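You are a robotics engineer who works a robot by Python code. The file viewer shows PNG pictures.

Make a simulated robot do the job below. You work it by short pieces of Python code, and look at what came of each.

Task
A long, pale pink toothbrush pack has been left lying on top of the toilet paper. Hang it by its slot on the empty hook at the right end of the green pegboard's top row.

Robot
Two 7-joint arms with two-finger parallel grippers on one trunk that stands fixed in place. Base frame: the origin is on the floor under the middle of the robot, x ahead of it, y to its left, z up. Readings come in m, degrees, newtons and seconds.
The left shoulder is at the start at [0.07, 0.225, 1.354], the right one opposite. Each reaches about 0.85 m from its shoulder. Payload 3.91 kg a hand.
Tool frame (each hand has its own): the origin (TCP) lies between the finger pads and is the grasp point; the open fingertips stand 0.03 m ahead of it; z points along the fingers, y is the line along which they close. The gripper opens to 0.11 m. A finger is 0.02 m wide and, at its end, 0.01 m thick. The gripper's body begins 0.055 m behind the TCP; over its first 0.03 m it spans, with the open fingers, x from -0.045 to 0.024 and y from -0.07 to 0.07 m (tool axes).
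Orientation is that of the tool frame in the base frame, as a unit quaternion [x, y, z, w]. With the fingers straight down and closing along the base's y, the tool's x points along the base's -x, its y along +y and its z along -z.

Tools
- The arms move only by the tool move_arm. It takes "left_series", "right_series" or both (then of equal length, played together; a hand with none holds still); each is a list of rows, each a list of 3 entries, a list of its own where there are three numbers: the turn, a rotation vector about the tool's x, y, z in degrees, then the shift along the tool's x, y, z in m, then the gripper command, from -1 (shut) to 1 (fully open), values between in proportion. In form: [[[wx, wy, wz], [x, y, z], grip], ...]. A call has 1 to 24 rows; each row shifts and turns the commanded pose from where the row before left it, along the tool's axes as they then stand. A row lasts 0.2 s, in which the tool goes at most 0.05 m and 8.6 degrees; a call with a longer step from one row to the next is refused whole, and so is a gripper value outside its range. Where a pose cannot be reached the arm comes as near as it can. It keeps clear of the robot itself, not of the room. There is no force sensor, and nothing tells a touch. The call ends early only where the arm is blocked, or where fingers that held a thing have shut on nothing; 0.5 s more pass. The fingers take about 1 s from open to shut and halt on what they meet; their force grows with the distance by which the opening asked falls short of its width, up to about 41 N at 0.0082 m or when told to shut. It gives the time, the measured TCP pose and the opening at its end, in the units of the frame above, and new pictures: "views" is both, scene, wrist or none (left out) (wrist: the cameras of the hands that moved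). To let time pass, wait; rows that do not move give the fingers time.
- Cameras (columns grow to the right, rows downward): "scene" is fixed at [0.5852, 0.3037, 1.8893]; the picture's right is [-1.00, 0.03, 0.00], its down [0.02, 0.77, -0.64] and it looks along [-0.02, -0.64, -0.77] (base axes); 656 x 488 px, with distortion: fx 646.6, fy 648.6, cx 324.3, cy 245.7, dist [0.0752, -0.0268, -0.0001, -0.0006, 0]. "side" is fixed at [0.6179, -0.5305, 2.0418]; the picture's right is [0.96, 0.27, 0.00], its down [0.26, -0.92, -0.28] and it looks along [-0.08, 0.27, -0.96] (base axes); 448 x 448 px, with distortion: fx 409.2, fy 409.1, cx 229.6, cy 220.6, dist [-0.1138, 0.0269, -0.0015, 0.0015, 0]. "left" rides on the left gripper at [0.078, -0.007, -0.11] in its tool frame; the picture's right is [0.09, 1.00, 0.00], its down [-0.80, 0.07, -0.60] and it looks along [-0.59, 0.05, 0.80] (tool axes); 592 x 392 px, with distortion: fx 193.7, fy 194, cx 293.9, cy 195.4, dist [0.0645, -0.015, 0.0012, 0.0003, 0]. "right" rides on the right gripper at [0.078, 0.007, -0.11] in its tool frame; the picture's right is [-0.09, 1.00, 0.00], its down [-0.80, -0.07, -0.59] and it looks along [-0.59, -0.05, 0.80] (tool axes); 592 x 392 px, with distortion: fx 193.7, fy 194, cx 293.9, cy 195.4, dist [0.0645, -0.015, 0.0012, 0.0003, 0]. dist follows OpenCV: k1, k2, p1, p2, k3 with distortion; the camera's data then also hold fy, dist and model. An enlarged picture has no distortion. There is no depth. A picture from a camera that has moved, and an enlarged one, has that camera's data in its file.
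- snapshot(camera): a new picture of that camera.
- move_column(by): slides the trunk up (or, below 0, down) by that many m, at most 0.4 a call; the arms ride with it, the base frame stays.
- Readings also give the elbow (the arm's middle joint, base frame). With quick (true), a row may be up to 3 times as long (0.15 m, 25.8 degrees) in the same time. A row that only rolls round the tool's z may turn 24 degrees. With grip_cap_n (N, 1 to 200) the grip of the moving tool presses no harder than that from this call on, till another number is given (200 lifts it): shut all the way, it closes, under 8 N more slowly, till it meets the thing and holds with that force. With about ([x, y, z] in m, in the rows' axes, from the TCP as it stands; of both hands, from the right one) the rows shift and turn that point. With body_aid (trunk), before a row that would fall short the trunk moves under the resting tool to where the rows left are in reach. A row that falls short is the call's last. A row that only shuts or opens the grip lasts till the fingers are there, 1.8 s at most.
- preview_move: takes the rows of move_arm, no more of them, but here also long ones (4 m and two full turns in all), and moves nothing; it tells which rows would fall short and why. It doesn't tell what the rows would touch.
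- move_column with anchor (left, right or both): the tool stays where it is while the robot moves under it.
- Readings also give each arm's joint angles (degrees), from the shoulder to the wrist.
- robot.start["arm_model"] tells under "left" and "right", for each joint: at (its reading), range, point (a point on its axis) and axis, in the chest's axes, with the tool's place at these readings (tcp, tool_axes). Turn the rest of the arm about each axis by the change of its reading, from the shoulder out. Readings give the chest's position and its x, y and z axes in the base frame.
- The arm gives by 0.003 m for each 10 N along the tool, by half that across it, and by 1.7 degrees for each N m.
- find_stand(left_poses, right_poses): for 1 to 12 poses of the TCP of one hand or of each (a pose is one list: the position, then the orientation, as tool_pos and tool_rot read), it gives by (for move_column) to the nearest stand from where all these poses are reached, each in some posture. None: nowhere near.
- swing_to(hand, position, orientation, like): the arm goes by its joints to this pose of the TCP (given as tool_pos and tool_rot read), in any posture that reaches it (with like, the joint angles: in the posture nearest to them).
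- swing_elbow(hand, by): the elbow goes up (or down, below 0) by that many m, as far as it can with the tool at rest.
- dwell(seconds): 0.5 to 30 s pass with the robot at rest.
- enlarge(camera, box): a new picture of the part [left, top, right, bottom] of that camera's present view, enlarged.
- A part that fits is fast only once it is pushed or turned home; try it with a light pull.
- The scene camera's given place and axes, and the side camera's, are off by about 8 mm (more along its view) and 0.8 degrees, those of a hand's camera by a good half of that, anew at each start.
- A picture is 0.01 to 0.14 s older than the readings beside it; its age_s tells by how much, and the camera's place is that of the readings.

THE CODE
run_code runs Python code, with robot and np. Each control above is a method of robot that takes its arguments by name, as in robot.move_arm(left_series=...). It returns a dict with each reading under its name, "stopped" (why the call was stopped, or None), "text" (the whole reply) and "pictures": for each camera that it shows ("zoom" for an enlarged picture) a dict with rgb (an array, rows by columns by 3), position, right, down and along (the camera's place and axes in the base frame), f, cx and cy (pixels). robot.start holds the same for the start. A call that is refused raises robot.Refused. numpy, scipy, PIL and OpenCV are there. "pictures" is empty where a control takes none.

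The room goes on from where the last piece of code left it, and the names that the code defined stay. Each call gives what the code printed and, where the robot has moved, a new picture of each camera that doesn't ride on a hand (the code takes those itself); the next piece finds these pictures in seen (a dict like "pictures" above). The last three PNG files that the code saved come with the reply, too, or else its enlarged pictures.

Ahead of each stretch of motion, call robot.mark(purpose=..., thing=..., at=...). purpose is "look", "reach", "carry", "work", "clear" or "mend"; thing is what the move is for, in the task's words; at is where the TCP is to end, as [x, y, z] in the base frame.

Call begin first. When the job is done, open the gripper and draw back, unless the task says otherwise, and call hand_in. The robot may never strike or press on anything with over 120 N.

Request:
begin()

```text
The code runs in /workdir/runs/start0.
t: 0.0
left_tool_pos: [0.4425, 0.0447, 1.3467]
left_tool_rot: [0.0, 1.0, 0.0, -0.001]
left_gripper_width: 0.1098
left_joint angles: [144.0, 14.0, -112.3, 91.8, -83.7, 51.4, 160.0]
left_elbow: [0.2512, 0.2818, 1.5914]
right_tool_pos: [0.392, -0.3305, 1.3485]
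right_tool_rot: [0.0, 1.0, 0.001, 0.001]
right_gripper_width: 0.11
right_joint angles: [-0.7, 142.9, 19.3, 110.4, -79.6, 54.2, 125.9]
right_elbow: [0.09, -0.3984, 1.5961]
trunk travel left (down, up): [-0.849, 0.091]
chest position: [0.0046, -0.0013, 1.3549]
chest axes: [[1.0, 0.0002, -0.0033], [-0.0002, 1.0, 0.0012], [0.0033, -0.0012, 1.0]]
at 0 s; pictures: scene, side
```

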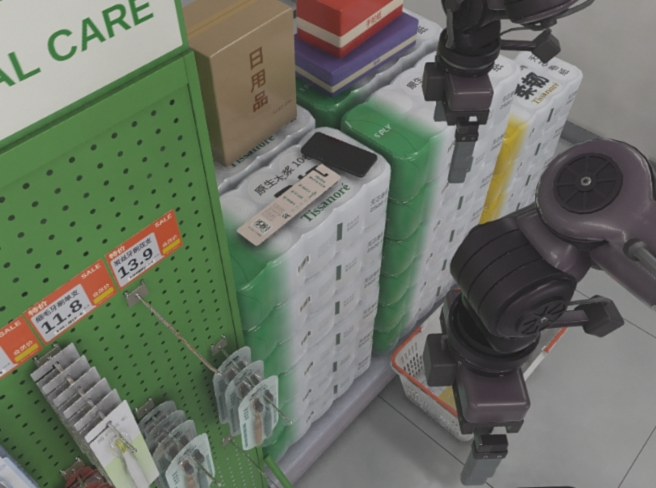

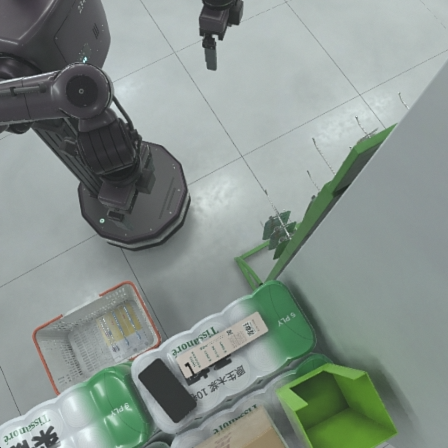

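```python
print(robot.start.keys())
print(robot.start['arm_model'])
from PIL import Image
def sv(p,n): Image.fromarray(p['rgb']).save(n)
z1=robot.enlarge(camera='scene',box=[220,120,400,260])['pictures']['zoom']; sv(z1,'z1.png')
z2=robot.enlarge(camera='side',box=[130,280,290,440])['pictures']['zoom']; sv(z2,'z2.png')
z3=robot.enlarge(camera='scene',box=[100,250,300,450])['pictures']['zoom']; sv(z3,'z3.png')
for z in (z1,z2,z3): print({k:(v if k!='rgb' else v.shape) for k,v in z.items()})
print({k:(v if k!='rgb' else v.shape) for k,v in robot.start['pictures']['side'].items()})
```

```text
dict_keys(['stopped', 'text', 't', 'left_tool_pos', 'left_tool_rot', 'left_gripper_width', 'left_joint angles', 'left_elbow', 'right_tool_pos', 'right_tool_rot', 'right_gripper_width', 'right_joint angles', 'right_elbow', 'trunk travel left (down, up)', 'chest position', 'chest axes', 'pictures', 'arm_model'])
{'left': {'at': [143.95, 14.03, -112.32, 91.83, -83.71, 51.38, 160.0], 'range': [[-66.0, 170.0], [-23.0, 147.0], [-147.0, 147.0], [2.0, 144.0], [-84.0, 84.0], [-115.0, 115.0], [-172.0, 172.0]], 'point': [[0.0655, 0.1566, 0.0002], [0.0655, 0.2266, 0.0001], [0.1167, 0.2485, 0.0709], [0.2448, 0.2816, 0.2352], [0.3764, 0.028, 0.2324], [0.4317, 0.048, 0.1859], [0.432, 0.0479, 0.1309]], 'axis': [[0.0, -1.0, 0.0012], [-0.8105, 0.0007, 0.5858], [-0.5683, -0.2433, -0.786], [0.6958, 0.3677, -0.6169], [-0.582, -0.2145, -0.7844], [-0.342, 0.9397, -0.0032], [-0.0056, 0.0013, 1.0]], 'slides': [False, False, False, False, False, False, False], 'tcp': [0.4328, 0.0477, -0.0041], 'tool_axes': [[-1.0, -0.0001, -0.0056], [-0.0001, 1.0, -0.0013], [0.0056, -0.0013, -1.0]]}, 'right': {'at': [-0.74, 142.87, 19.32, 110.42, -79.58, 54.25, 125.89], 'range': [[-66.0, 170.0], [-23.0, 147.0], [-147.0, 147.0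], [2.0, 144.0], [-84.0, 84.0], [-115.0, 115.0], [-172.0, 172.0]], 'point': [[0.0655, -0.1534, 0.0006], [0.0655, -0.2234, 0.0007], [0.0662, -0.2777, 0.0725], [0.0867, -0.399, 0.2439], [0.3453, -0.278, 0.2316], [0.3813, -0.3273, 0.1881], [0.3816, -0.3273, 0.1331]], 'axis': [[0.0, -1.0, 0.0012], [-1.0, 0.0, 0.0096], [0.0076, -0.6027, 0.7979], [-0.3254, 0.753, 0.5719], [0.3371, -0.4727, 0.8142], [0.81, 0.5864, 0.0051], [0.0068, -0.0007, -1.0]], 'slides': [False, False, False, False, False, False, False], 'tcp': [0.3825, -0.3274, -0.0019], 'tool_axes': [[-1.0, -0.0002, -0.0068], [-0.0002, 1.0, -0.0007], [0.0068, -0.0007, -1.0]]}}
{'position': array([0.5852, 0.3037, 1.8893]), 'right': array([-0.9996,  0.0298,  0.    ]), 'down': array([ 0.0229,  0.769 , -0.6388]), 'along': array([-0.019 , -0.6385, -0.7694]), 'f': 2270.4, 'cx': 377.9, 'cy': 438.7, 'age_s': 0.021, 'rgb': (489, 656, 3)}
{'position': array([ 0.6179, -0.5305,  2.0418]), 'right': array([0.9638, 0.2666, 0.    ]), 'down': array([ 0.2556, -0.9242, -0.2837]), 'along': array([-0.0756,  0.2734, -0.9589]), 'f': 1081.0, 'cx': 278.9, 'cy': -157.7, 'age_s': 0.031, 'rgb': (448, 448, 3)}
{'position': array([0.5852, 0.3037, 1.8893]), 'right': array([-0.9996,  0.0298,  0.    ]), 'down': array([ 0.0229,  0.769 , -0.6388]), 'along': array([-0.019 , -0.6385, -0.7694]), 'f': 1596.3, 'cx': 632.0, 'cy': -10.6, 'age_s': 0.021, 'rgb': (489, 656, 3)}
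{'position': array([ 0.6179, -0.5305,  2.0418]), 'right': array([0.9638, 0.2666, 0.    ]), 'down': array([ 0.2556, -0.9242, -0.2837]), 'along': array([-0.0756,  0.2734, -0.9589]), 'f': 409.2, 'cx': 229.6, 'cy': 220.6, 'fy': 409.1, 'dist': array([-0.1138,  0.0269, -0.0015,  0.0015,  0.    ]), 'model': 'radial', 'age_s': 0.031, 'rgb': (448, 448, 3)}
at 0 s; pictures: z1.png, z2.png, z3.png
```

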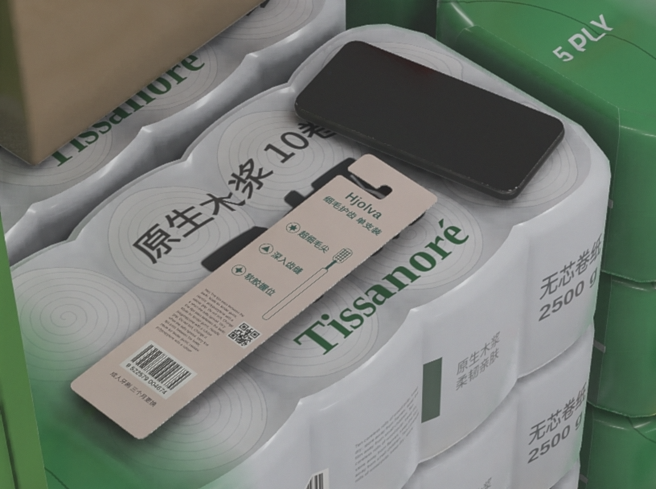

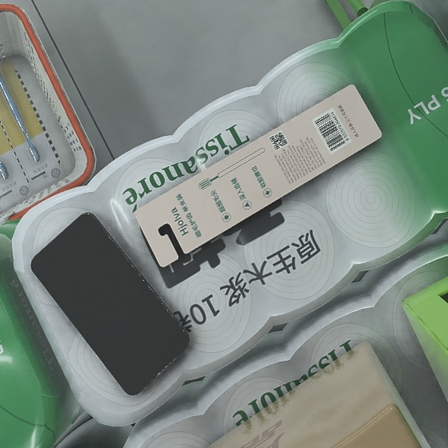

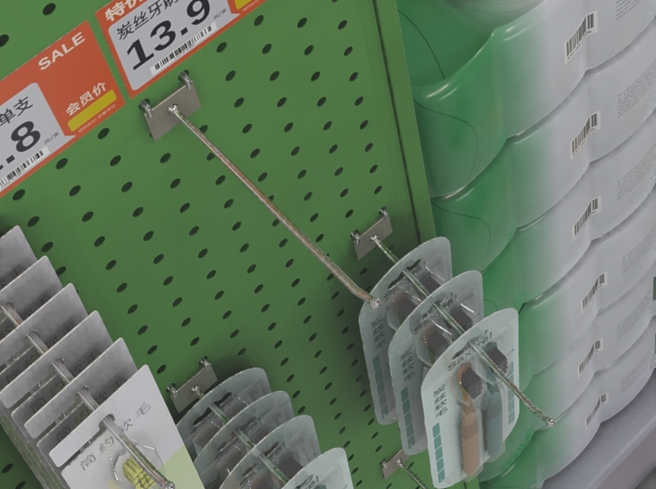

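```python
z4=robot.enlarge(camera='scene',box=[270,145,370,220])['pictures']['zoom']; sv(z4,'z1.png')
z5=robot.enlarge(camera='side',box=[165,330,235,400])['pictures']['zoom']; sv(z5,'z2.png')
z6=robot.enlarge(camera='side',box=[230,130,370,270])['pictures']['zoom']; sv(z6,'z3.png')
```

```text
at 0 s; pictures: z1.png, z2.png, z3.png
```

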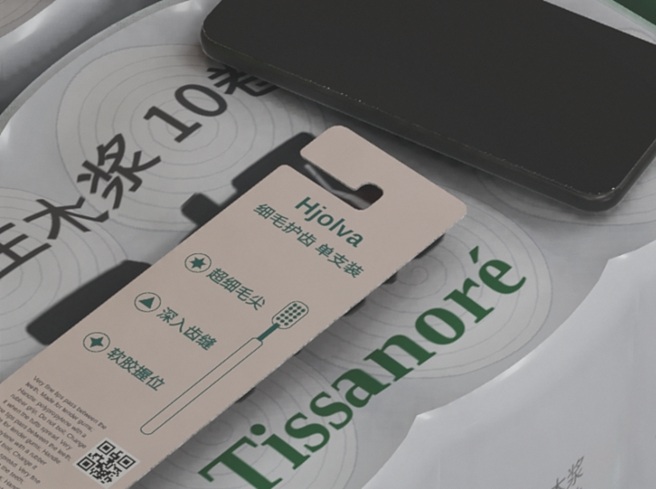

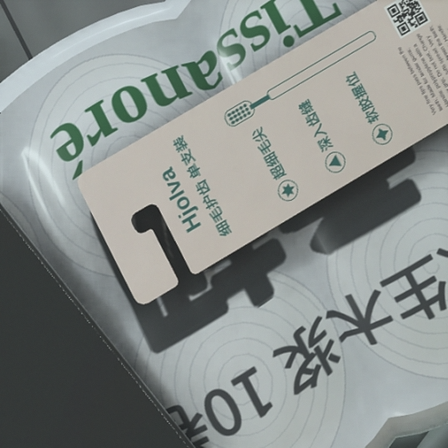

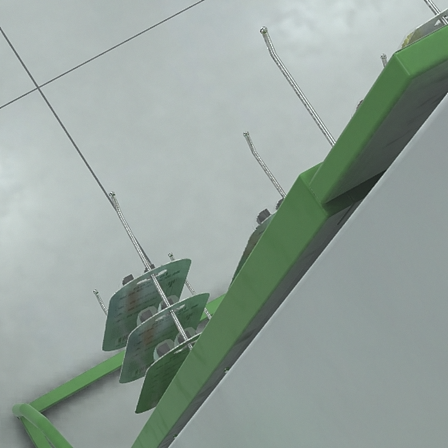

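```python
import cv2
from scipy.spatial.transform import Rotation as Rot
np.set_printoptions(precision=4,suppress=True)
def ray(p,uv):
    u,v=uv
    if 'dist' in p:
        K=np.array([[p['f'],0,p['cx']],[0,p['fy'],p['cy']],[0,0,1]])
        x,y=cv2.undistortPoints(np.array([[[u,v]]],float),K,np.array(p['dist'],float))[0,0]
    else:
        x,y=(u-p['cx'])/p['f'],(v-p['cy'])/p.get('fy',p['f'])
    d=x*p['right']+y*p['down']+p['along']
    return np.array(p['position']),d/np.linalg.norm(d)
def proj(p,X):
    X=np.atleast_2d(X)-p['position']
    c=np.stack([X@p['right'],X@p['down'],X@p['along']],1)
    K=np.array([[p['f'],0,p['cx']],[0,p.get('fy',p['f']),p['cy']],[0,0,1]])
    return cv2.projectPoints(c,np.zeros(3),np.zeros(3),K,np.array(p.get('dist',np.zeros(5)),float))[0][:,0]
def tri(*obs):
    A=np.zeros((3,3));b=np.zeros(3);rs=[ray(p,uv) for p,uv in obs]
    for o,d in rs:
        M=np.eye(3)-np.outer(d,d);A+=M;b+=M@o
    X=np.linalg.solve(A,b)
    return X,[float(np.linalg.norm(np.cross(X-o,d)).round(4)) for o,d in rs]
def onz(p,uv,z):
    o,d=ray(p,uv);return o+d*(z-o[2])/d[2]
for n,a,b in [('top open',(368,152),(160,270)),('top closed',(440,197),(133,211)),('bot closed',(141,441),(353,84)),('bot open',(68,386),(383,137)),('notch',(385,189),(162,229))]:
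    print(n,tri((z1,a),(z2,b)))
for uv in [(265,30),(246,133),(112,193),(383,55)]:
    print('tip',uv,tri((z3,(375,302)),(z6,uv)), tri((z3,(551,421)),(z6,uv)))
L0=robot.snapshot(camera='left')['pictures']['left'];R0=robot.snapshot(camera='right')['pictures']['right']
sv(L0,'l.png');sv(R0,'r.png')
```

```text
top open (array([ 0.5511, -0.6481,  0.9998]), [0.0115, 0.0115])
top closed (array([ 0.5125, -0.6064,  1.0039]), [0.0111, 0.0111])
bot closed (array([ 0.6756, -0.4426,  0.9928]), [0.0089, 0.0089])
bot open (array([ 0.7151, -0.482 ,  0.9916]), [0.0091, 0.0091])
notch (array([ 0.5427, -0.6141,  1.0033]), [0.0113, 0.0113])
tip (265, 30) (array([ 0.6887, -0.0627,  1.2241]), [0.0054, 0.0054]) (array([ 0.6511, -0.0303,  1.1663]), [0.0368, 0.0368])
tip (246, 133) (array([ 0.7004, -0.1059,  1.1457]), [0.0065, 0.0065]) (array([ 0.6588, -0.0727,  1.0753]), [0.0409, 0.0409])
tip (112, 193) (array([ 0.6618, -0.1463,  1.0873]), [0.0552, 0.0552]) (array([ 0.6142, -0.1145,  0.9783]), [0.0077, 0.0077])
tip (383, 55) (array([ 0.73  , -0.0651,  1.227 ]), [0.0359, 0.0359]) (array([ 0.693 , -0.033 ,  1.1871]), [0.0804, 0.0804])
at 0 s; pictures: l.png, r.png
```

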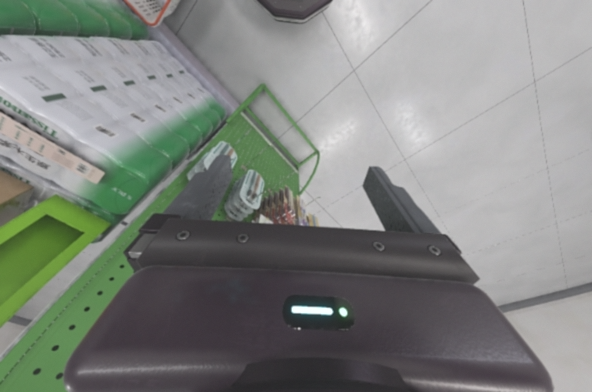

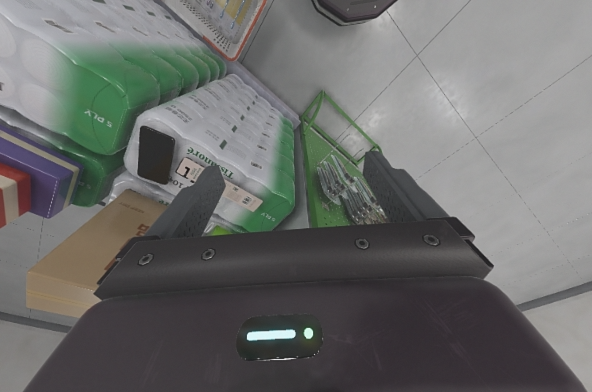

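```python
def zoom(cam,box,n=None):
    z=robot.enlarge(camera=cam,box=[int(b) for b in box])['pictures']['zoom']
    if n: sv(z,n)
    return z
r1=zoom('right',[125,110,290,230],'z1.png')
l1=zoom('left',[0,100,150,200],'z2.png')
r2=zoom('right',[300,130,450,230],'z3.png')
for z in (r1,l1,r2): print({k:(v if k!='rgb' else v.shape) for k,v in z.items()})
```

```text
{'position': array([ 0.3156, -0.3236,  1.4574]), 'right': array([0.0869, 0.9963, 0.0016]), 'down': array([ 0.8009, -0.0708,  0.5946]), 'along': array([ 0.5926, -0.0504, -0.804 ]), 'f': 639.9, 'cx': 571.1, 'cy': 278.6, 'age_s': 0.037, 'rgb': (393, 592, 3)}
{'position': array([0.363 , 0.0377, 1.4577]), 'right': array([-0.0888,  0.9961,  0.0003]), 'down': array([0.8022, 0.0713, 0.5928]), 'along': array([ 0.5904,  0.0529, -0.8054]), 'f': 789.5, 'cx': 1140.0, 'cy': 374.7, 'age_s': 0.033, 'rgb': (393, 592, 3)}
{'position': array([ 0.3156, -0.3236,  1.4574]), 'right': array([0.0869, 0.9963, 0.0016]), 'down': array([ 0.8009, -0.0708,  0.5946]), 'along': array([ 0.5926, -0.0504, -0.804 ]), 'f': 765.5, 'cx': -14.2, 'cy': 256.2, 'age_s': 0.037, 'rgb': (393, 592, 3)}
at 0 s; pictures: z1.png, z2.png, z3.png
```

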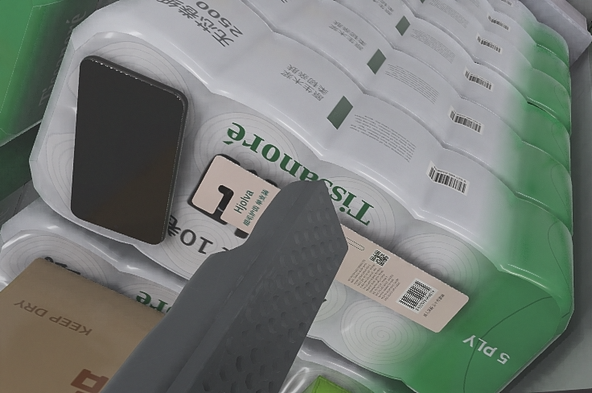

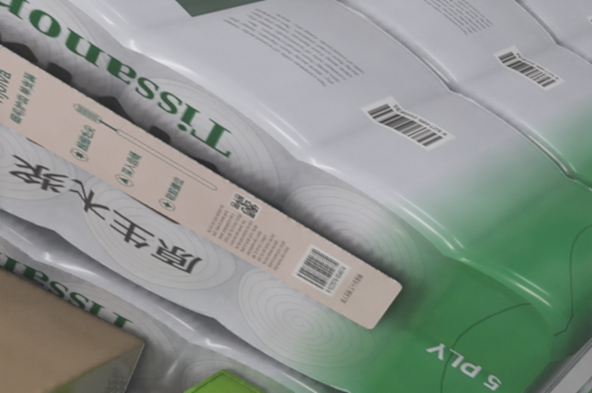

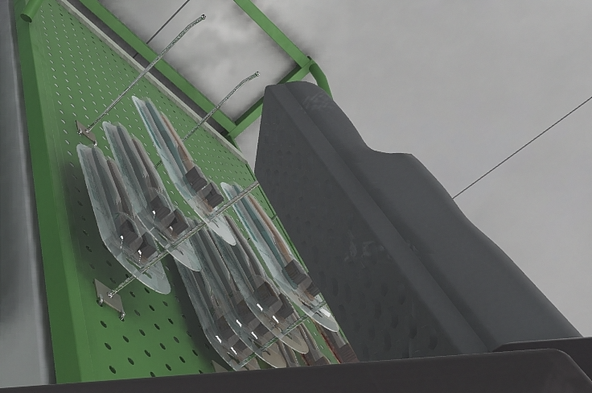

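```python
s_rf=zoom('scene',[405,110,515,192],'z1.png')
s_lf=zoom('scene',[430,406,540,488],'z2.png')
d_lf=zoom('side',[175,5,250,80],'z3.png')
def T(st,h='right'):
    return np.array(st[h+'_tool_pos']),Rot.from_quat(st[h+'_tool_rot']).as_matrix()
for z,h in ((s_rf,'right'),(s_lf,'left'),(d_lf,'left'),(r1,'right'),(r2,'right')):
    p,R=T(robot.start,h)
    print(h,[proj(z,p+R@np.array([x,y,0.03]))[0].round(0) for y in (-0.055,0.055) for x in (-0.01,0.01)])
```

```text
right [array([233.,  63.]), array([320.,  62.]), array([310., 402.]), array([405., 400.])]
left [array([ 117., -218.]), array([ 237., -221.]), array([231., 448.]), array([366., 444.])]
left [array([268., 390.]), array([216., 377.]), array([346., 155.]), array([296., 143.])]
right [array([362., 244.]), array([339., 175.]), array([792., 212.]), array([802., 138.])]
right [array([-265.,  215.]), array([-292.,  132.]), array([250., 177.]), array([262.,  88.])]
at 0 s; pictures: z1.png, z2.png, z3.png
```

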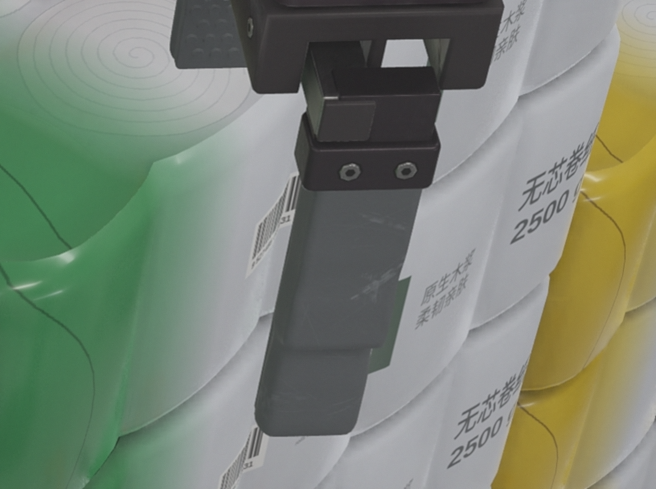

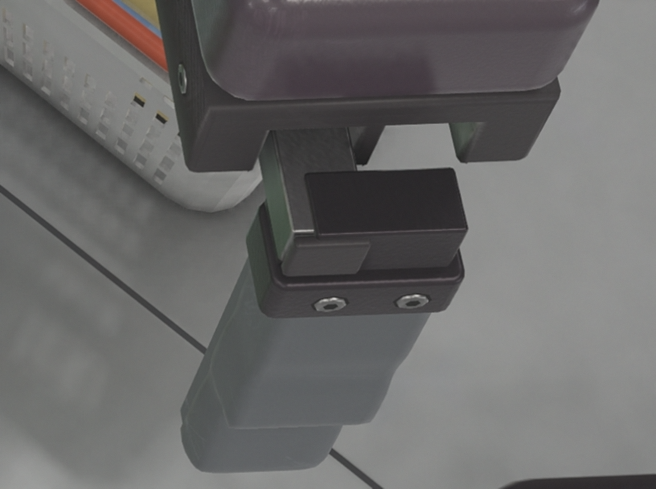

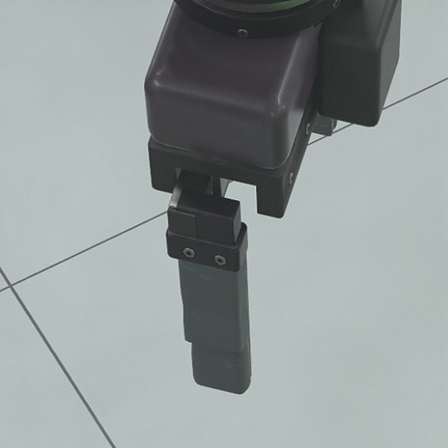

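```python
from scipy.optimize import least_squares
for z,c in ((z1,'scene'),(z3,'scene'),(z4,'scene'),(s_rf,'scene'),(s_lf,'scene'),(z2,'side'),(z5,'side'),(z6,'side'),(d_lf,'side'),(r1,'right'),(r2,'right'),(R0,'right'),(l1,'left'),(L0,'left')): z['cam']=c
def zoom(cam,box,n=None):
    z=robot.enlarge(camera=cam,box=[int(b) for b in box])['pictures']['zoom']; z['cam']=cam
    if n: sv(z,n)
    return z
def snap(cam,n=None):
    z=robot.snapshot(camera=cam)['pictures'][cam]; z['cam']=cam
    if n: sv(z,n)
    return z
CAMS=['scene','side','right','left']
corr={c:np.zeros(6) for c in CAMS}
def cor(p,cc=None):
    c=(cc or corr)[p['cam']]
    B=np.stack([p['right'],p['down'],p['along']],1)
    B2=B@Rot.from_rotvec(c[3:]).as_matrix()
    q=dict(p);q['position']=p['position']+B@c[:3];q['right'],q['down'],q['along']=B2.T
    return q
pR,RR=T(robot.start,'right');pL,RL=T(robot.start,'left')
known=[(s_rf,(307,436),pR+RR@[0,0.064,0.029],5),(s_rf,(173,68),pR+RR@[-0.01,-0.055,0.03],5),(s_lf,(257,471),pL+RL@[0,0.064,0.029],7),(d_lf,(220,390),pL+RL@[0,-0.064,0.029],3),
(r1,(324,180),pR+RR@[0.01,-0.055,0.03],4),(r1,(348,250),pR+RR@[-0.01,-0.055,0.03],4),(r2,(266,85),pR+RR@[0.01,0.055,0.03],4),(r2,(254,175),pR+RR@[-0.01,0.055,0.03],4)]
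feats={'to':[(z1,(368,152)),(z2,(160,270)),(r1,(190,203))],
'tc':[(z1,(440,197)),(z2,(133,211)),(r1,(217,153))],
'bc':[(z1,(141,441)),(z2,(353,84)),(r1,(470,297)),(l1,(404,285))],
'bo':[(z1,(68,386)),(z2,(383,137)),(r1,(438,334)),(l1,(371,331))],
'qr':[(z1,(244,335)),(z2,(278,140)),(r1,(379,258)),(l1,(244,206))],
'tip':[(z3,(375,302)),(z6,(264,30))],
'tip2':[(z3,(551,421)),(z6,(112,193))],
'tip3':[(r2,(204,17)),(z6,(95,291))],
'tip3b':[(r2,(257,74)),(z6,(170,254))],
'base2':[(z3,(375,240)),(r2,(108,297))],
}
def BA(verbose=True):
    global corr
    names=list(feats)
    X0=[tri(*[(cor(p),uv) for p,uv,*_ in feats[n]])[0] for n in names]
    def un(x): return {c:x[6*i:6*i+6] for i,c in enumerate(CAMS)},x[24:].reshape(-1,3)
    def f(x):
        cc,X=un(x);r=[]
        for c in CAMS:
            s=1 if c in('scene','side') else 0.55
            r+=list(cc[c]/(s*np.array([.006,.006,.01,.01,.01,.01])))
        for p,uv,Xk,s in known: r+=list((proj(cor(p,cc),Xk)[0]-uv)/s)
        for n,Xn in zip(names,X):
            for p,uv,*s in feats[n]: r+=list((proj(cor(p,cc),Xn)[0]-uv)/(s[0] if s else 1.5))
        return np.array(r)
    s=least_squares(f,np.concatenate([corr[c] for c in CAMS]+X0),x_scale=0.01)
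    corr,X=un(s.x)
    cov=np.linalg.inv(s.jac.T@s.jac);sd=np.sqrt(np.diag(cov))[24:].reshape(-1,3)
    if verbose:
        print('cost',s.cost)
        for c in CAMS: print(c,corr[c][:3],np.degrees(corr[c][3:]))
        print('known',[tuple((proj(cor(p),Xk)[0]-uv).round(1).tolist()) for p,uv,Xk,_ in known])
        for n,Xn,e in zip(names,X,sd): print(n,Xn,e,[round(float(np.linalg.norm(proj(cor(p),Xn)[0]-uv)),1) for p,uv,*_ in feats[n]])
    return dict(zip(names,X))
P=BA()
a=zoom('side',[200,260,448,448],'z1.png'); b=zoom('scene',[0,200,330,488],'z2.png'); c=zoom('scene',[170,0,450,270],'z3.png')
```

```text
cost 8.867704979710206
scene [ 0.0005 -0.0026 -0.0117] [-0.153   0.5944  0.377 ]
side [ 0.0036 -0.0022  0.0022] [-0.3558  0.1476 -0.0458]
right [ 0.0005 -0.0011  0.0053] [-0.0167  0.1986  0.3172]
left [-0.0021 -0.0009 -0.0027] [ 0.0649 -0.2455  0.0873]
known [(0.1, -5.2), (2.2, 2.5), (-2.6, 1.3), (-0.1, -1.0), (0.8, -3.2), (2.0, -1.8), (-0.9, 0.8), (-1.4, 2.8)]
to [ 0.5475 -0.65    0.9973] [0.0019 0.0038 0.0045] [0.6, 1.3, 1.3]
tc [ 0.508  -0.6094  0.9988] [0.0018 0.0035 0.0044] [0.5, 0.4, 0.7]
bc [ 0.6734 -0.4453  0.9884] [0.0021 0.0023 0.0035] [1.2, 0.7, 0.9, 0.7]
bo [ 0.713  -0.484   0.9899] [0.0023 0.0026 0.0036] [0.5, 0.8, 0.8, 0.5]
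qr [ 0.619  -0.5141  0.9933] [0.002  0.0027 0.0036] [0.8, 0.6, 0.5, 0.6]
tip [ 0.689  -0.0641  1.2199] [0.0014 0.0012 0.002 ] [0.1, 0.2]
tip2 [ 0.6138 -0.115   0.9692] [0.0019 0.0016 0.0034] [0.1, 0.1]
tip3 [ 0.6216 -0.108   0.6385] [0.0035 0.0038 0.0112] [0.3, 0.3]
tip3b [ 0.6935 -0.0423  0.6372] [0.004  0.0043 0.0111] [0.6, 0.6]
base2 [ 0.732  -0.2539  0.9602] [0.0025 0.0019 0.0036] [0.8, 0.9]
at 0 s; pictures: z1.png, z2.png, z3.png
```

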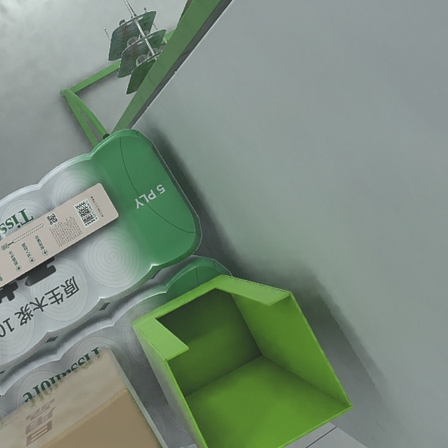

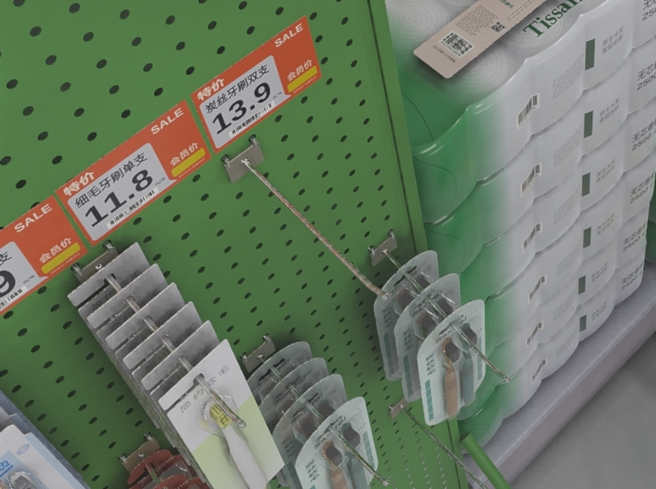

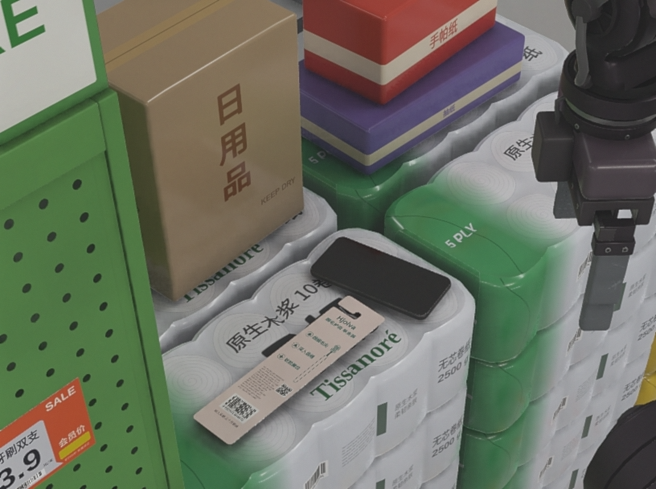

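```python
AM=robot.start['arm_model']
def unit(v): v=np.array(v,float);return v/np.linalg.norm(v)
def frame(x,z):
    z=unit(z);x=np.array(x,float);x=unit(x-z*(x@z));return np.stack([x,np.cross(z,x),z],1)
def FK(h,q,chest=None,pts=False):
    m=AM[h];R=np.eye(3);t=np.zeros(3);J=[]
    for a0,p,ax,qq in zip(m['at'],m['point'],m['axis'],q):
        p=np.array(p);J.append(R@p+t)
        r=Rot.from_rotvec(unit(ax)*np.radians(qq-a0)).as_matrix()
        t=t+R@(p-r@p);R=R@r
    C=np.array(robot.start['chest axes']).T;c=np.array(robot.start['chest position']) if chest is None else np.array(chest)
    pos=C@(R@np.array(m['tcp'])+t)+c;Rt=C@R@np.array(m['tool_axes']).T
    return (pos,Rt,[C@j+c for j in J]) if pts else (pos,Rt)
print(FK('left',AM['left']['at']),FK('right',AM['right']['at']))
top=(P['to']+P['tc'])/2;bot=(P['bo']+P['bc'])/2
ax=unit(top-bot);print('len',np.linalg.norm(top-bot),'w',np.linalg.norm(P['to']-P['tc']),np.linalg.norm(P['bo']-P['bc']),ax)
n=unit((P['tip2']-P['base2'])*[1,1,0]);print(n)
def pose(p,R): return list(map(float,p))+list(map(float,Rot.from_matrix(R).as_quat()))
Rp=frame(ax,[0,0,-1]);pp=(top+bot)/2+[0,0,0.02]
Rh=frame([0,0,1],-n);ph=P['tip']-[0,0,0.06]
print('R pick',robot.find_stand(right_poses=[pose(pp,Rp)])['text'])
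print('L pick',robot.find_stand(left_poses=[pose(pp,Rp)])['text'])
hp=[pose(ph+n*d,Rh) for d in (0.06,0,-0.08)]
print('R hang',robot.find_stand(right_poses=hp)['text'])
print('L hang',robot.find_stand(left_poses=hp)['text'])
```

```text
(array([0.4374, 0.0465, 1.3494]), array([[-1.    , -0.0003,  0.0023],
       [-0.0003,  1.    , -0.0001],
       [-0.0023, -0.0001, -1.    ]])) (array([ 0.3872, -0.3286,  1.3513]), array([[-1.    , -0.0004,  0.0035],
       [-0.0004,  1.    ,  0.0005],
       [-0.0035,  0.0005, -1.    ]]))
len 0.2339107266185454 w 0.056661002778446434 0.05537858795585535 [-0.7073 -0.7059  0.0381]
[-0.6482  0.7615  0.    ]
R pick by: None
L pick by: None
R hang by: None
L hang by: -0.1
at 0 s; pictures: scene, side
```

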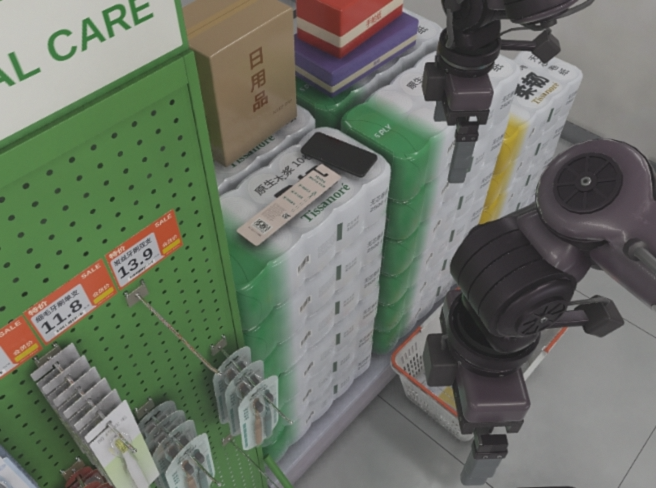

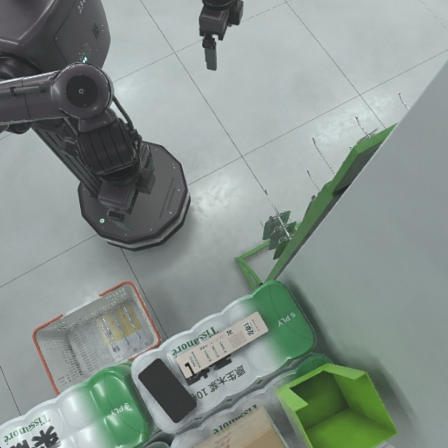

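```python
import time
def pickpose(s,pitch,lean,dz=0.02,flip=False):
    # s: distance from the pack's top; pitch: fingers lean toward the pack's bottom; lean: fingers lean away from the aisle
    R=frame(ax*[1,1,0],[0,0,-1])
    a=R[:,0];away=np.cross([0,0,1],a); away*=np.sign(away[0])
    z=np.array([0,0,-1.])*np.cos(np.radians(lean))+away*np.sin(np.radians(lean))
    R=frame(a,z)@Rot.from_euler('y',-pitch,degrees=True).as_matrix()
    if flip: R=R@np.diag([-1,-1,1.])
    return top-ax*s-R[:,2]*dz,R
t0=time.time()
for s in (0.05,0.08,0.115,0.15):
    for pitch in (0,15,30):
        print(s,pitch,[ (lean,robot.find_stand(right_poses=[pose(*pickpose(s,pitch,lean))])['by']) for lean in (0,4,8,12,16)])
print(time.time()-t0)
for q4 in (2,5,10,15,20,25,30,40):
    q=list(AM['right']['at']);q[3]=q4
    J=FK('right',q,pts=True)[2];print(q4,np.linalg.norm(J[5]-J[1]),J[1])
```

```text
0.05 0 [(0, -0.1), (4, -0.1), (8, -0.1), (12, -0.1), (16, -0.1)]
0.05 15 [(0, -0.1), (4, -0.1), (8, -0.1), (12, -0.1), (16, -0.1)]
0.05 30 [(0, -0.1), (4, -0.1), (8, -0.1), (12, -0.1), (16, -0.2)]
0.08 0 [(0, -0.1), (4, -0.1), (8, -0.1), (12, -0.1), (16, -0.1)]
0.08 15 [(0, -0.1), (4, -0.1), (8, -0.1), (12, -0.1), (16, -0.1)]
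0.08 30 [(0, -0.1), (4, -0.1), (8, -0.1), (12, -0.1), (16, -0.2)]
0.115 0 [(0, None), (4, -0.1), (8, -0.1), (12, -0.1), (16, -0.1)]
0.115 15 [(0, -0.1), (4, -0.1), (8, -0.1), (12, -0.1), (16, -0.1)]
0.115 30 [(0, -0.1), (4, -0.1), (8, -0.1), (12, -0.2), (16, -0.2)]
0.15 0 [(0, None), (4, -0.1), (8, -0.1), (12, -0.1), (16, -0.1)]
0.15 15 [(0, -0.1), (4, -0.1), (8, -0.1), (12, -0.1), (16, -0.1)]
0.15 30 [(0, -0.1), (4, -0.1), (8, -0.1), (12, -0.2), (16, -0.2)]
6.2437450885772705
2 0.6038557275560096 [ 0.0701 -0.2247  1.3551]
5 0.6044183657664038 [ 0.0701 -0.2247  1.3551]
10 0.6044492465289069 [ 0.0701 -0.2247  1.3551]
15 0.6033467065834641 [ 0.0701 -0.2247  1.3551]
20 0.601112938153202 [ 0.0701 -0.2247  1.3551]
25 0.5977523859777193 [ 0.0701 -0.2247  1.3551]
30 0.5932717429173955 [ 0.0701 -0.2247  1.3551]
40 0.5809881559544983 [ 0.0701 -0.2247  1.3551]
at 0 s; pictures: scene, side
```

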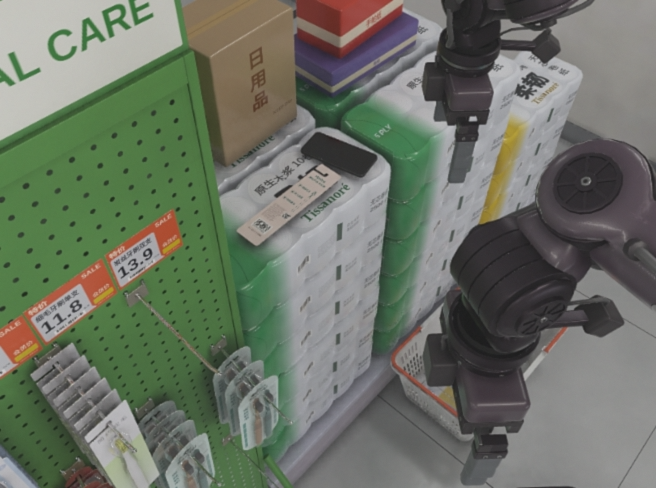

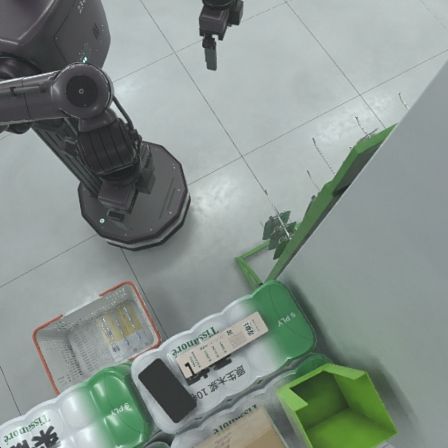

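```python
def rect(p,o,u,v,ur,vr,res=0.0005):
    U,V=np.meshgrid(np.arange(*ur,res),np.arange(*vr,res))
    X=o+U[...,None]*u+V[...,None]*v
    uv=proj(cor(p),X.reshape(-1,3)).reshape(U.shape+(2,)).astype(np.float32)
    return cv2.remap(p['rgb'],uv[...,0],uv[...,1],cv2.INTER_LINEAR)
def ncc(a,b):
    a=cv2.GaussianBlur(a.mean(2),(0,0),1.2);b=cv2.GaussianBlur(b.mean(2),(0,0),1.2);a=a-a.mean();b=b-b.mean();return (a*b).sum()/np.sqrt((a*a).sum()*(b*b).sum()+1e-9)
ex,ey,ez=np.eye(3)
def sweep(pa,uv,pb,zs,r=0.012):
    sc=[]
    for z in zs:
        X=onz(cor(pa),uv,z)
        sc.append(ncc(rect(pa,X,ex,ey,(-r,r),(-r,r)),rect(pb,X,ex,ey,(-r,r),(-r,r))))
    i=int(np.argmax(sc));return onz(cor(pa),uv,zs[i]),round(float(sc[i]),2)
zs=np.arange(0.95,1.02,0.0005)
for nm,uv in [('yuan',(305,240)),('sheng',(280,255)),('10',(210,305)),('Ti',(238,135)),('ore',(130,188)),('qr',(278,140)),('barcode',(328,130)),('hjolva',(182,220)),('icons',(240,205))]:
    print(nm,sweep(z2,uv,z1,zs,0.008))
a=zoom('scene',[230,170,330,250],'z1.png'); b=zoom('side',[0,300,300,448],'z2.png'); c=zoom('right',[0,60,300,330],'z3.png')
```

```text
yuan (array([ 0.6667, -0.5925,  0.981 ]), 0.89)
sheng (array([ 0.6479, -0.6111,  0.9815]), 0.96)
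10 (array([ 0.598 , -0.6691,  0.981 ]), 0.96)
Ti (array([ 0.5813, -0.5191,  0.9805]), 0.97)
ore (array([ 0.4972, -0.592 ,  0.9795]), 0.97)
qr (array([ 0.619 , -0.5136,  0.994 ]), 0.93)
barcode (array([ 0.6617, -0.4924,  0.993 ]), 0.93)
hjolva (array([ 0.5534, -0.6048,  0.9975]), 0.89)
icons (array([ 0.6008, -0.5783,  0.9955]), 0.95)
at 0 s; pictures: z1.png, z2.png, z3.png
```

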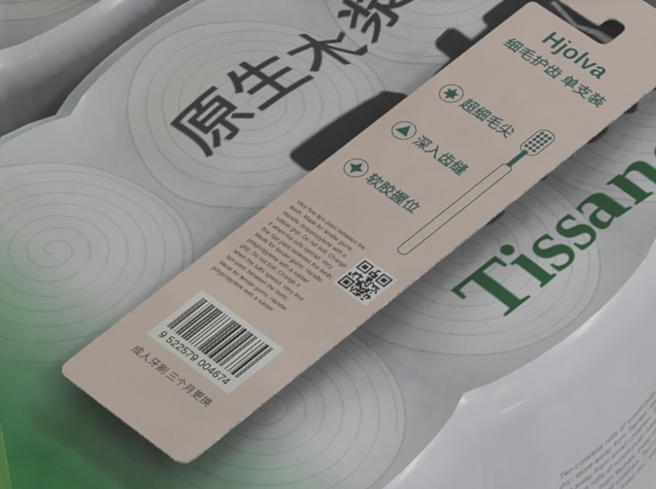

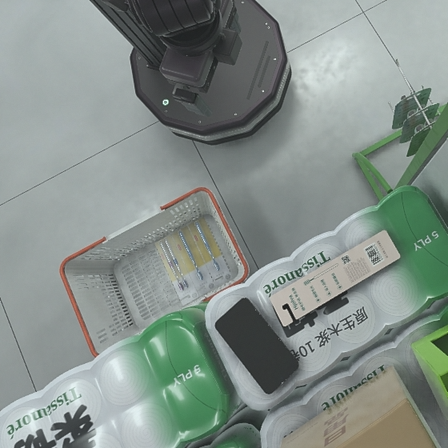

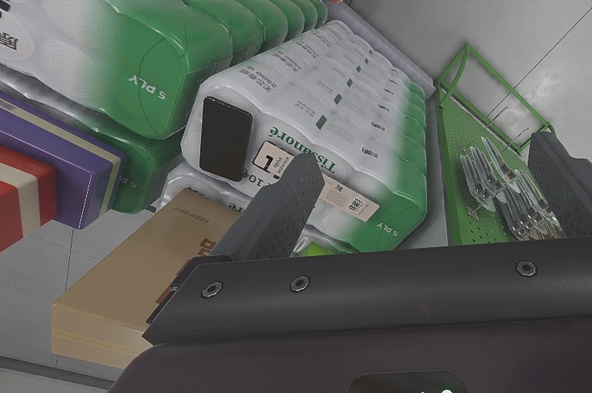

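```python
def rows_from(p0,R0,poses,grips):
    rows=[];p,R=p0,R0
    for (p1,R1),g in zip(poses,grips):
        rows.append([np.degrees(Rot.from_matrix(R.T@R1).as_rotvec()).tolist(),(R.T@(p1-p)).tolist(),float(g)]);p,R=p1,R1
    return rows
up=np.array([0,0,0.12])
pk,Rk=pickpose(0.115,15,4)
def hand_over(c,yaw,roll,pitch=15):
    Rpk=Rot.from_euler('z',yaw,degrees=True).as_matrix()@frame([-np.sin(np.radians(roll)),0,np.cos(np.radians(roll))],[0,1,0])
    Rr=Rpk@Rot.from_euler('y',-pitch,degrees=True).as_matrix();pr=c-Rr[:,2]*0.02
    Rl=Rpk@np.diag([1,-1,-1.]);pl=c+Rpk[:,0]*0.045-Rl[:,2]*0.008
    return pr,Rr,pl,Rl
pr,Rr,pl,Rl=hand_over(np.array([0.47,-0.12,1.15]),10,30)
r=robot.preview_move(right_series=rows_from(pR,RR,[(pk+up+[0,0,0.07],Rk),(pk+up,Rk),(pk+up+[-0.02,0.02,0.08],Rk),(pr+up,Rr)],[1]*4))
print(r)
r=robot.preview_move(left_series=rows_from(pL,RL,[(pl+up-Rl[:,2]*0.08,Rl),(pl+up,Rl),(ph+up+n*0.06,Rh),(ph+up-n*0.1,Rh)],[1]*4))
print(r)
```

```text
{'stopped': None, 'text': 'right hand would fall short: row 4 (row 4: joint 1, 7 at its end (1 is at the shoulder); short by 0.08 m and 24.0 degrees; another posture of the arm reaches the last pose; with body_aid the robot looks for a place from which the rows are in reach)', 'right hand would fall short': 'row 4 (row 4: joint 1, 7 at its end (1 is at the shoulder); short by 0.08 m and 24.0 degrees; another posture of the arm reaches the last pose; with body_aid the robot looks for a place from which the rows are in reach)', 'pictures': {}}
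{'stopped': None, 'text': 'left hand would fall short: row 1, 2, 3, 4 (row 1: joint 5, 7 at its end (1 is at the shoulder); short by 0.075 m and 89.0 degrees; another posture of the arm reaches the last pose; with body_aid the robot looks for a place from which the rows are in reach)', 'left hand would fall short': 'row 1, 2, 3, 4 (row 1: joint 5, 7 at its end (1 is at the shoulder); short by 0.075 m and 89.0 degrees; another posture of the arm reaches the last pose; with body_aid the robot looks for a place from which the rows are in reach)', 'pictures': {}}
at 0 s; pictures: scene, side
```

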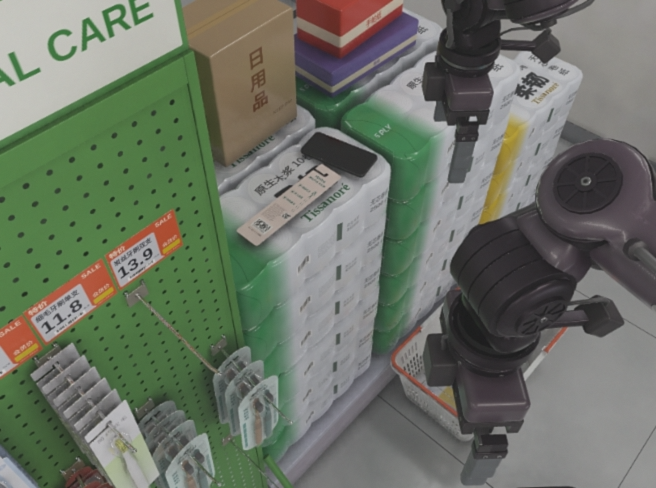

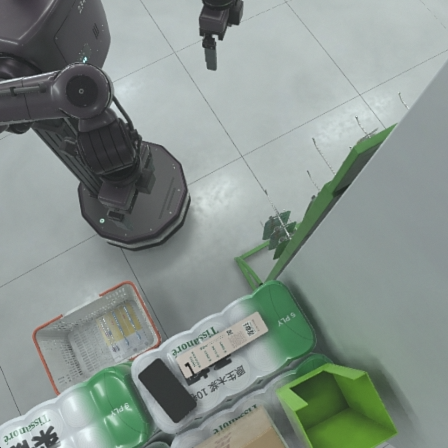

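```python
C0=np.array(robot.start['chest axes']).T;c0=np.array(robot.start['chest position'])
MM={h:dict(at=np.array(AM[h]['at']),p=np.array(AM[h]['point']),a=np.array([unit(a) for a in AM[h]['axis']]),lo=np.array(AM[h]['range'])[:,0],hi=np.array(AM[h]['range'])[:,1],tcp=np.array(AM[h]['tcp']),Rt=Rot.from_matrix(np.array(AM[h]['tool_axes']).T).as_matrix()) for h in AM}
def skew(a): return np.array([[0,-a[2],a[1]],[a[2],0,-a[0]],[-a[1],a[0],0]])
for h in MM:
    MM[h]['K']=[skew(a) for a in MM[h]['a']];MM[h]['K2']=[k@k for k in MM[h]['K']]
OFF=np.array([0.005,-0.002,-0.003])
def fk(h,q,by):
    m=MM[h];R=C0.copy();t=c0+OFF+[0,0,by];Pj=np.zeros((7,3));A=np.zeros((7,3));th=np.radians(q-m['at'])
    for i in range(7):
        Pj[i]=R@m['p'][i]+t;A[i]=R@m['a'][i]
        R=R@(np.eye(3)+np.sin(th[i])*m['K'][i]+(1-np.cos(th[i]))*m['K2'][i]);t=Pj[i]-R@m['p'][i]
    return R@m['tcp']+t,R@m['Rt'],Pj,A
def ik(h,p,R,q,by,it=60,center=0.0):
    m=MM[h];q=np.array(q,float)
    for k in range(it):
        pp,Rr,Pj,A=fk(h,q,by)
        e=np.r_[p-pp,0.2*cv2.Rodrigues(R@Rr.T)[0][:,0]]
        if np.linalg.norm(e)<2e-4 and (center==0 or k>3): break
        J=np.r_[np.cross(A,pp-Pj).T,0.2*A.T]
        free=np.ones(7,bool)
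        for _ in range(3):
            Jf=J*free;Ji=Jf.T@np.linalg.inv(Jf@Jf.T+1e-4*np.eye(6))
            u=(q-(m['lo']+m['hi'])/2)/((m['hi']-m['lo'])/2)
            dq=np.degrees(Ji@e+(np.eye(7)-Ji@Jf)@(-(center if k<3 else 0)*u**5*free))
            bad=((q<=m['lo']+1e-6)&(dq<0))|((q>=m['hi']-1e-6)&(dq>0))
            if not bad.any(): break
            free&=~bad
        dq*=min(1,25/(abs(dq).max()+1e-9));q=np.clip(q+dq,m['lo'],m['hi'])
    return q,np.linalg.norm(e)
rng=np.random.default_rng(0)
def sols(h,p,R,by,N=60):
    m=MM[h];out=[]
    for i in range(N):
        q,e=ik(h,p,R,rng.uniform(m['lo'],m['hi']),by)
        if e<0.003 and all(abs(q-o).max()>20 for o,_ in out): out.append((q,e))
    return sorted(out,key=lambda s:s[0][6])
def show(h,p,R,by):
    for q,e in sols(h,p,R,by): print('  ',q.round(0),round(e,4),'elbow',fk(h,q,by)[2][3].round(2))
by=-0.12
print('pick');show('right',pk,Rk,by)
print('pick flip');show('right',*pickpose(0.115,15,4,flip=True),by)
print('hang');show('left',ph,Rh,by)
print('hang flip');show('left',ph,Rh@np.diag([-1,-1,1.]),by)
print('ho R');show('right',pr,Rr,by)
print('ho L');show('left',pl,Rl,by)
```

```text
pick
   [  92.   31.   51.    2.   83.  -51. -162.] 0.0002 elbow [ 0.32 -0.39  1.25]
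   [  53.   22.   33.   57.   -1. -106.  -82.] 0.0 elbow [ 0.3  -0.35  1.08]
   [ 70.  37.  33.  22. -80. -95. -11.] 0.0 elbow [ 0.3  -0.42  1.17]
   [ 101.   46. -117.   27.  -77.   32.   30.] 0.0001 elbow [ 0.3  -0.43  1.27]
   [-66. 133.  33.  44. -55.  46.  52.] 0.0002 elbow [ 0.28 -0.44  1.3 ]
   [ 114.   47. -147.   45.  -55.   46.   52.] 0.0 elbow [ 0.28 -0.44  1.3 ]
   [-55. 139.  -1.  57. -12.  54.  88.] 0.0 elbow [ 0.27 -0.42  1.35]
   [-56. 143. -13.  57.  10.  54. 105.] 0.0 elbow [ 0.28 -0.41  1.35]
   [-60. 147. -24.  53.  33.  52. 124.] 0.0001 elbow [ 0.3  -0.4   1.34]
   [115.  31. 147.  46.  53.  47. 140.] 0.0 elbow [ 0.31 -0.39  1.32]
   [ 99.  34. 128.  17.  82.  28. 172.] 0.0001 elbow [ 0.31 -0.41  1.26]
pick flip
   [  97.   41. -107.   13.  -83.   26. -160.] 0.0002 elbow [ 0.31 -0.41  1.25]
   [ 114.   47. -147.   45.  -55.   46. -128.] 0.0 elbow [ 0.28 -0.44  1.3 ]
   [ -59.  135.   17.   51.  -38.   51. -113.] 0.0 elbow [ 0.27 -0.44  1.33]
   [-59. 147. -24.  53.  33.  52. -56.] 0.0001 elbow [ 0.3  -0.4   1.34]
   [108.  31. 138.  36.  68.  40. -25.] 0.0 elbow [ 0.32 -0.39  1.3 ]
   [ 98.  35. 127.  14.  83.  26.  -6.] 0.0001 elbow [ 0.31 -0.41  1.25]
   [  65.   27.   11.   36.   69. -105.   39.] 0.0001 elbow [ 0.32 -0.37  1.14]
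   [  57.   26.   19.   50.   43. -107.   63.] 0.0 elbow [ 0.31 -0.36  1.1 ]
   [  54.   23.   27.   56.   19. -106.   82.] 0.0 elbow [ 0.3  -0.35  1.08]
   [  54.   22.   36.   57.   -8. -106.  104.] 0.0 elbow [ 0.31 -0.35  1.08]
   [  58.   23.   44.   50.  -42. -107.  131.] 0.0001 elbow [ 0.31 -0.36  1.1 ]
   [ 70.  37.  32.  22. -80. -94. 169.] 0.0 elbow [ 0.3  -0.42  1.17]
hang
   [  37.  -15.    2.   80.  -48.  -29. -170.] 0.0001 elbow [0.27 0.14 1.01]
   [  44.    9.  -28.   83.  -32.  -12. -143.] 0.0 elbow [0.29 0.26 1.03]
   [  56.   23.  -52.   84.  -16.   -6. -123.] 0.0 elbow [0.32 0.33 1.09]
   [  72.   30.  -76.   85.   -2.   -4. -106.] 0.0001 elbow [0.33 0.36 1.15]
   [  93.   29. -108.   84.   16.   -6.  -86.] 0.0001 elbow [0.35 0.35 1.24]
   [ 110.   19. -137.   83.   32.  -13.  -65.] 0.0 elbow [0.35 0.31 1.32]
hang flip
   [ 37. -22.   9.  79. -50. -34.   3.] 0.0 elbow [0.26 0.12 1.02]
   [ 43.   8. -25.  82. -33. -14.  35.] 0.0 elbow [0.29 0.25 1.03]
   [ 53.  21. -47.  84. -19.  -7.  53.] 0.0 elbow [0.31 0.32 1.07]
   [ 66.  28. -68.  85.  -7.  -4.  68.] 0.0001 elbow [0.33 0.35 1.13]
   [  89.   30. -103.   84.   13.   -5.   91.] 0.0 elbow [0.34 0.36 1.22]
   [ 107.   22. -131.   83.   29.  -11.  110.] 0.0 elbow [0.35 0.32 1.3 ]
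ho R
   [  39.   45.  -11.  101.  -84.   36. -167.] 0.0001 elbow [ 0.22 -0.44  1.08]
   [  47.   62.  -33.  105.  -59.   48. -158.] 0.0 elbow [ 0.2  -0.49  1.14]
   [  67.   72.  -63.  108.  -37.   53. -148.] 0.0 elbow [ 0.18 -0.51  1.2 ]
   [  90.   74.  -91.  109.  -23.   55. -141.] 0.0 elbow [ 0.18 -0.51  1.23]
   [ 114.   73. -121.  109.   -8.   56. -133.] 0.0 elbow [ 0.18 -0.51  1.27]
   [ -58.  109.   49.  109.   -1.   56. -130.] 0.0 elbow [ 0.18 -0.51  1.28]
   [ 130.   67. -144.  109.    9.   56. -125.] 0.0 elbow [ 0.18 -0.5   1.3 ]
   [ -45.  116.   28.  109.   17.   56. -121.] 0.0 elbow [ 0.19 -0.49  1.32]
ho L
   [  26.   -2.  -14.  114.  -71.  -15. -162.] 0.0001 elbow [0.23 0.21 0.97]
   [  43.   28.  -42.  118.  -37.   -0. -146.] 0.0 elbow [0.27 0.35 1.04]
   [  74.   43.  -80.  119.   -5.    4. -131.] 0.0 elbow [0.3  0.41 1.17]
   [ -64.  147.   49.  118.   32.    1. -112.] 0.0001 elbow [0.31 0.37 1.34]
   [ 119.   31. -133.  118.   35.    0. -110.] 0.0 elbow [0.31 0.37 1.35]
at 0 s; pictures: none, as the robot has not moved
```

```python
HC=np.array([0.48,-0.14,1.18])
pr,Rr,pl,Rl=hand_over(HC,5,180)
print(robot.preview_move(right_series=rows_from(pR,RR,[(pk+up-Rk[:,2]*0.06,Rk),(pk+up,Rk),(pk+up+[-0.02,0.02,0.08],Rk),(pr+up,Rr),(pr+up+[-0.03,-0.16,0],Rr)],[1]*5))['text'])
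Rz=lambda d:Rot.from_euler('z',d,degrees=True).as_matrix()
Rmid=Rz(20)@frame([1,0,0],[0,-1,0])
print(robot.preview_move(left_series=rows_from(pL,RL,[(pl+up-Rl[:,2]*0.08,Rl),(pl+up,Rl),((pl+ph+n*0.06)/2+up,Rmid),(ph+up+n*0.06,Rh),(ph+up-n*0.1,Rh)],[1]*5))['text'])
for lean in (0,1,2,3,4):
    a_,b_=pickpose(0.115,15,lean)
    print(lean,robot.preview_move(right_series=rows_from(pR,RR,[(a_+up-b_[:,2]*0.06,b_),(a_+up,b_)],[1]*2))['text'], ik('right',a_,b_,[-55,139,0,57,-12,54,88],by))
S0=robot.start['pictures']['scene'];S0['cam']='scene';D0=robot.start['pictures']['side'];D0['cam']='side'
print('5ply tall stack',tri((cor(S0),(384,131)),(cor(D0),(122,410)),(cor(R0),(98,118))))
print('its corner',onz(cor(S0),(425,178),1.03),onz(cor(S0),(343,120),1.03))
print('box corners',onz(cor(S0),(224,166),0.98),onz(cor(S0),(296,118),0.98))
```

```text
right hand would fall short: row 4, 5 (row 4: joint 1, 5 at its end (1 is at the shoulder); short by 0.015 m and 4.0 degrees; another posture of the arm reaches the last pose; with body_aid the robot looks for a place from which the rows are in reach)
every row is in reach
0 every row is in reach (array([-59.2829, 139.5583,   1.0758,  50.3751, -11.5233,  61.213 ,
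        88.6334]), np.float64(2.940675724226697e-05))
1 every row is in reach (array([-58.1681, 139.4966,   0.593 ,  51.9767, -11.6885,  59.4738,
        88.3505]), np.float64(1.6491264573977674e-05))
2 every row is in reach (array([-57.0953, 139.4366,   0.133 ,  53.5274, -11.8413,  57.7519,
        88.0768]), np.float64(8.27134027709218e-06))
3 every row is in reach (array([-56.0621, 139.3777,  -0.306 ,  55.031 , -11.9824,  56.0457,
        87.8113]), np.float64(3.217211251752688e-06))
4 every row is in reach (array([-55.0526, 139.3214,  -0.7291,  56.5002, -12.1165,  54.3522,
        87.5539]), np.float64(7.343915490845987e-05))
5ply tall stack (array([ 0.411 , -0.7694,  0.9762]), [0.0037, 0.0043, 0.0017])
its corner [ 0.3531 -0.5678  1.03  ] [ 0.4991 -0.7432  1.03  ]
box corners [ 0.7461 -0.6681  0.98  ] [ 0.5969 -0.8141  0.98  ]
at 0 s; pictures: scene, side
```

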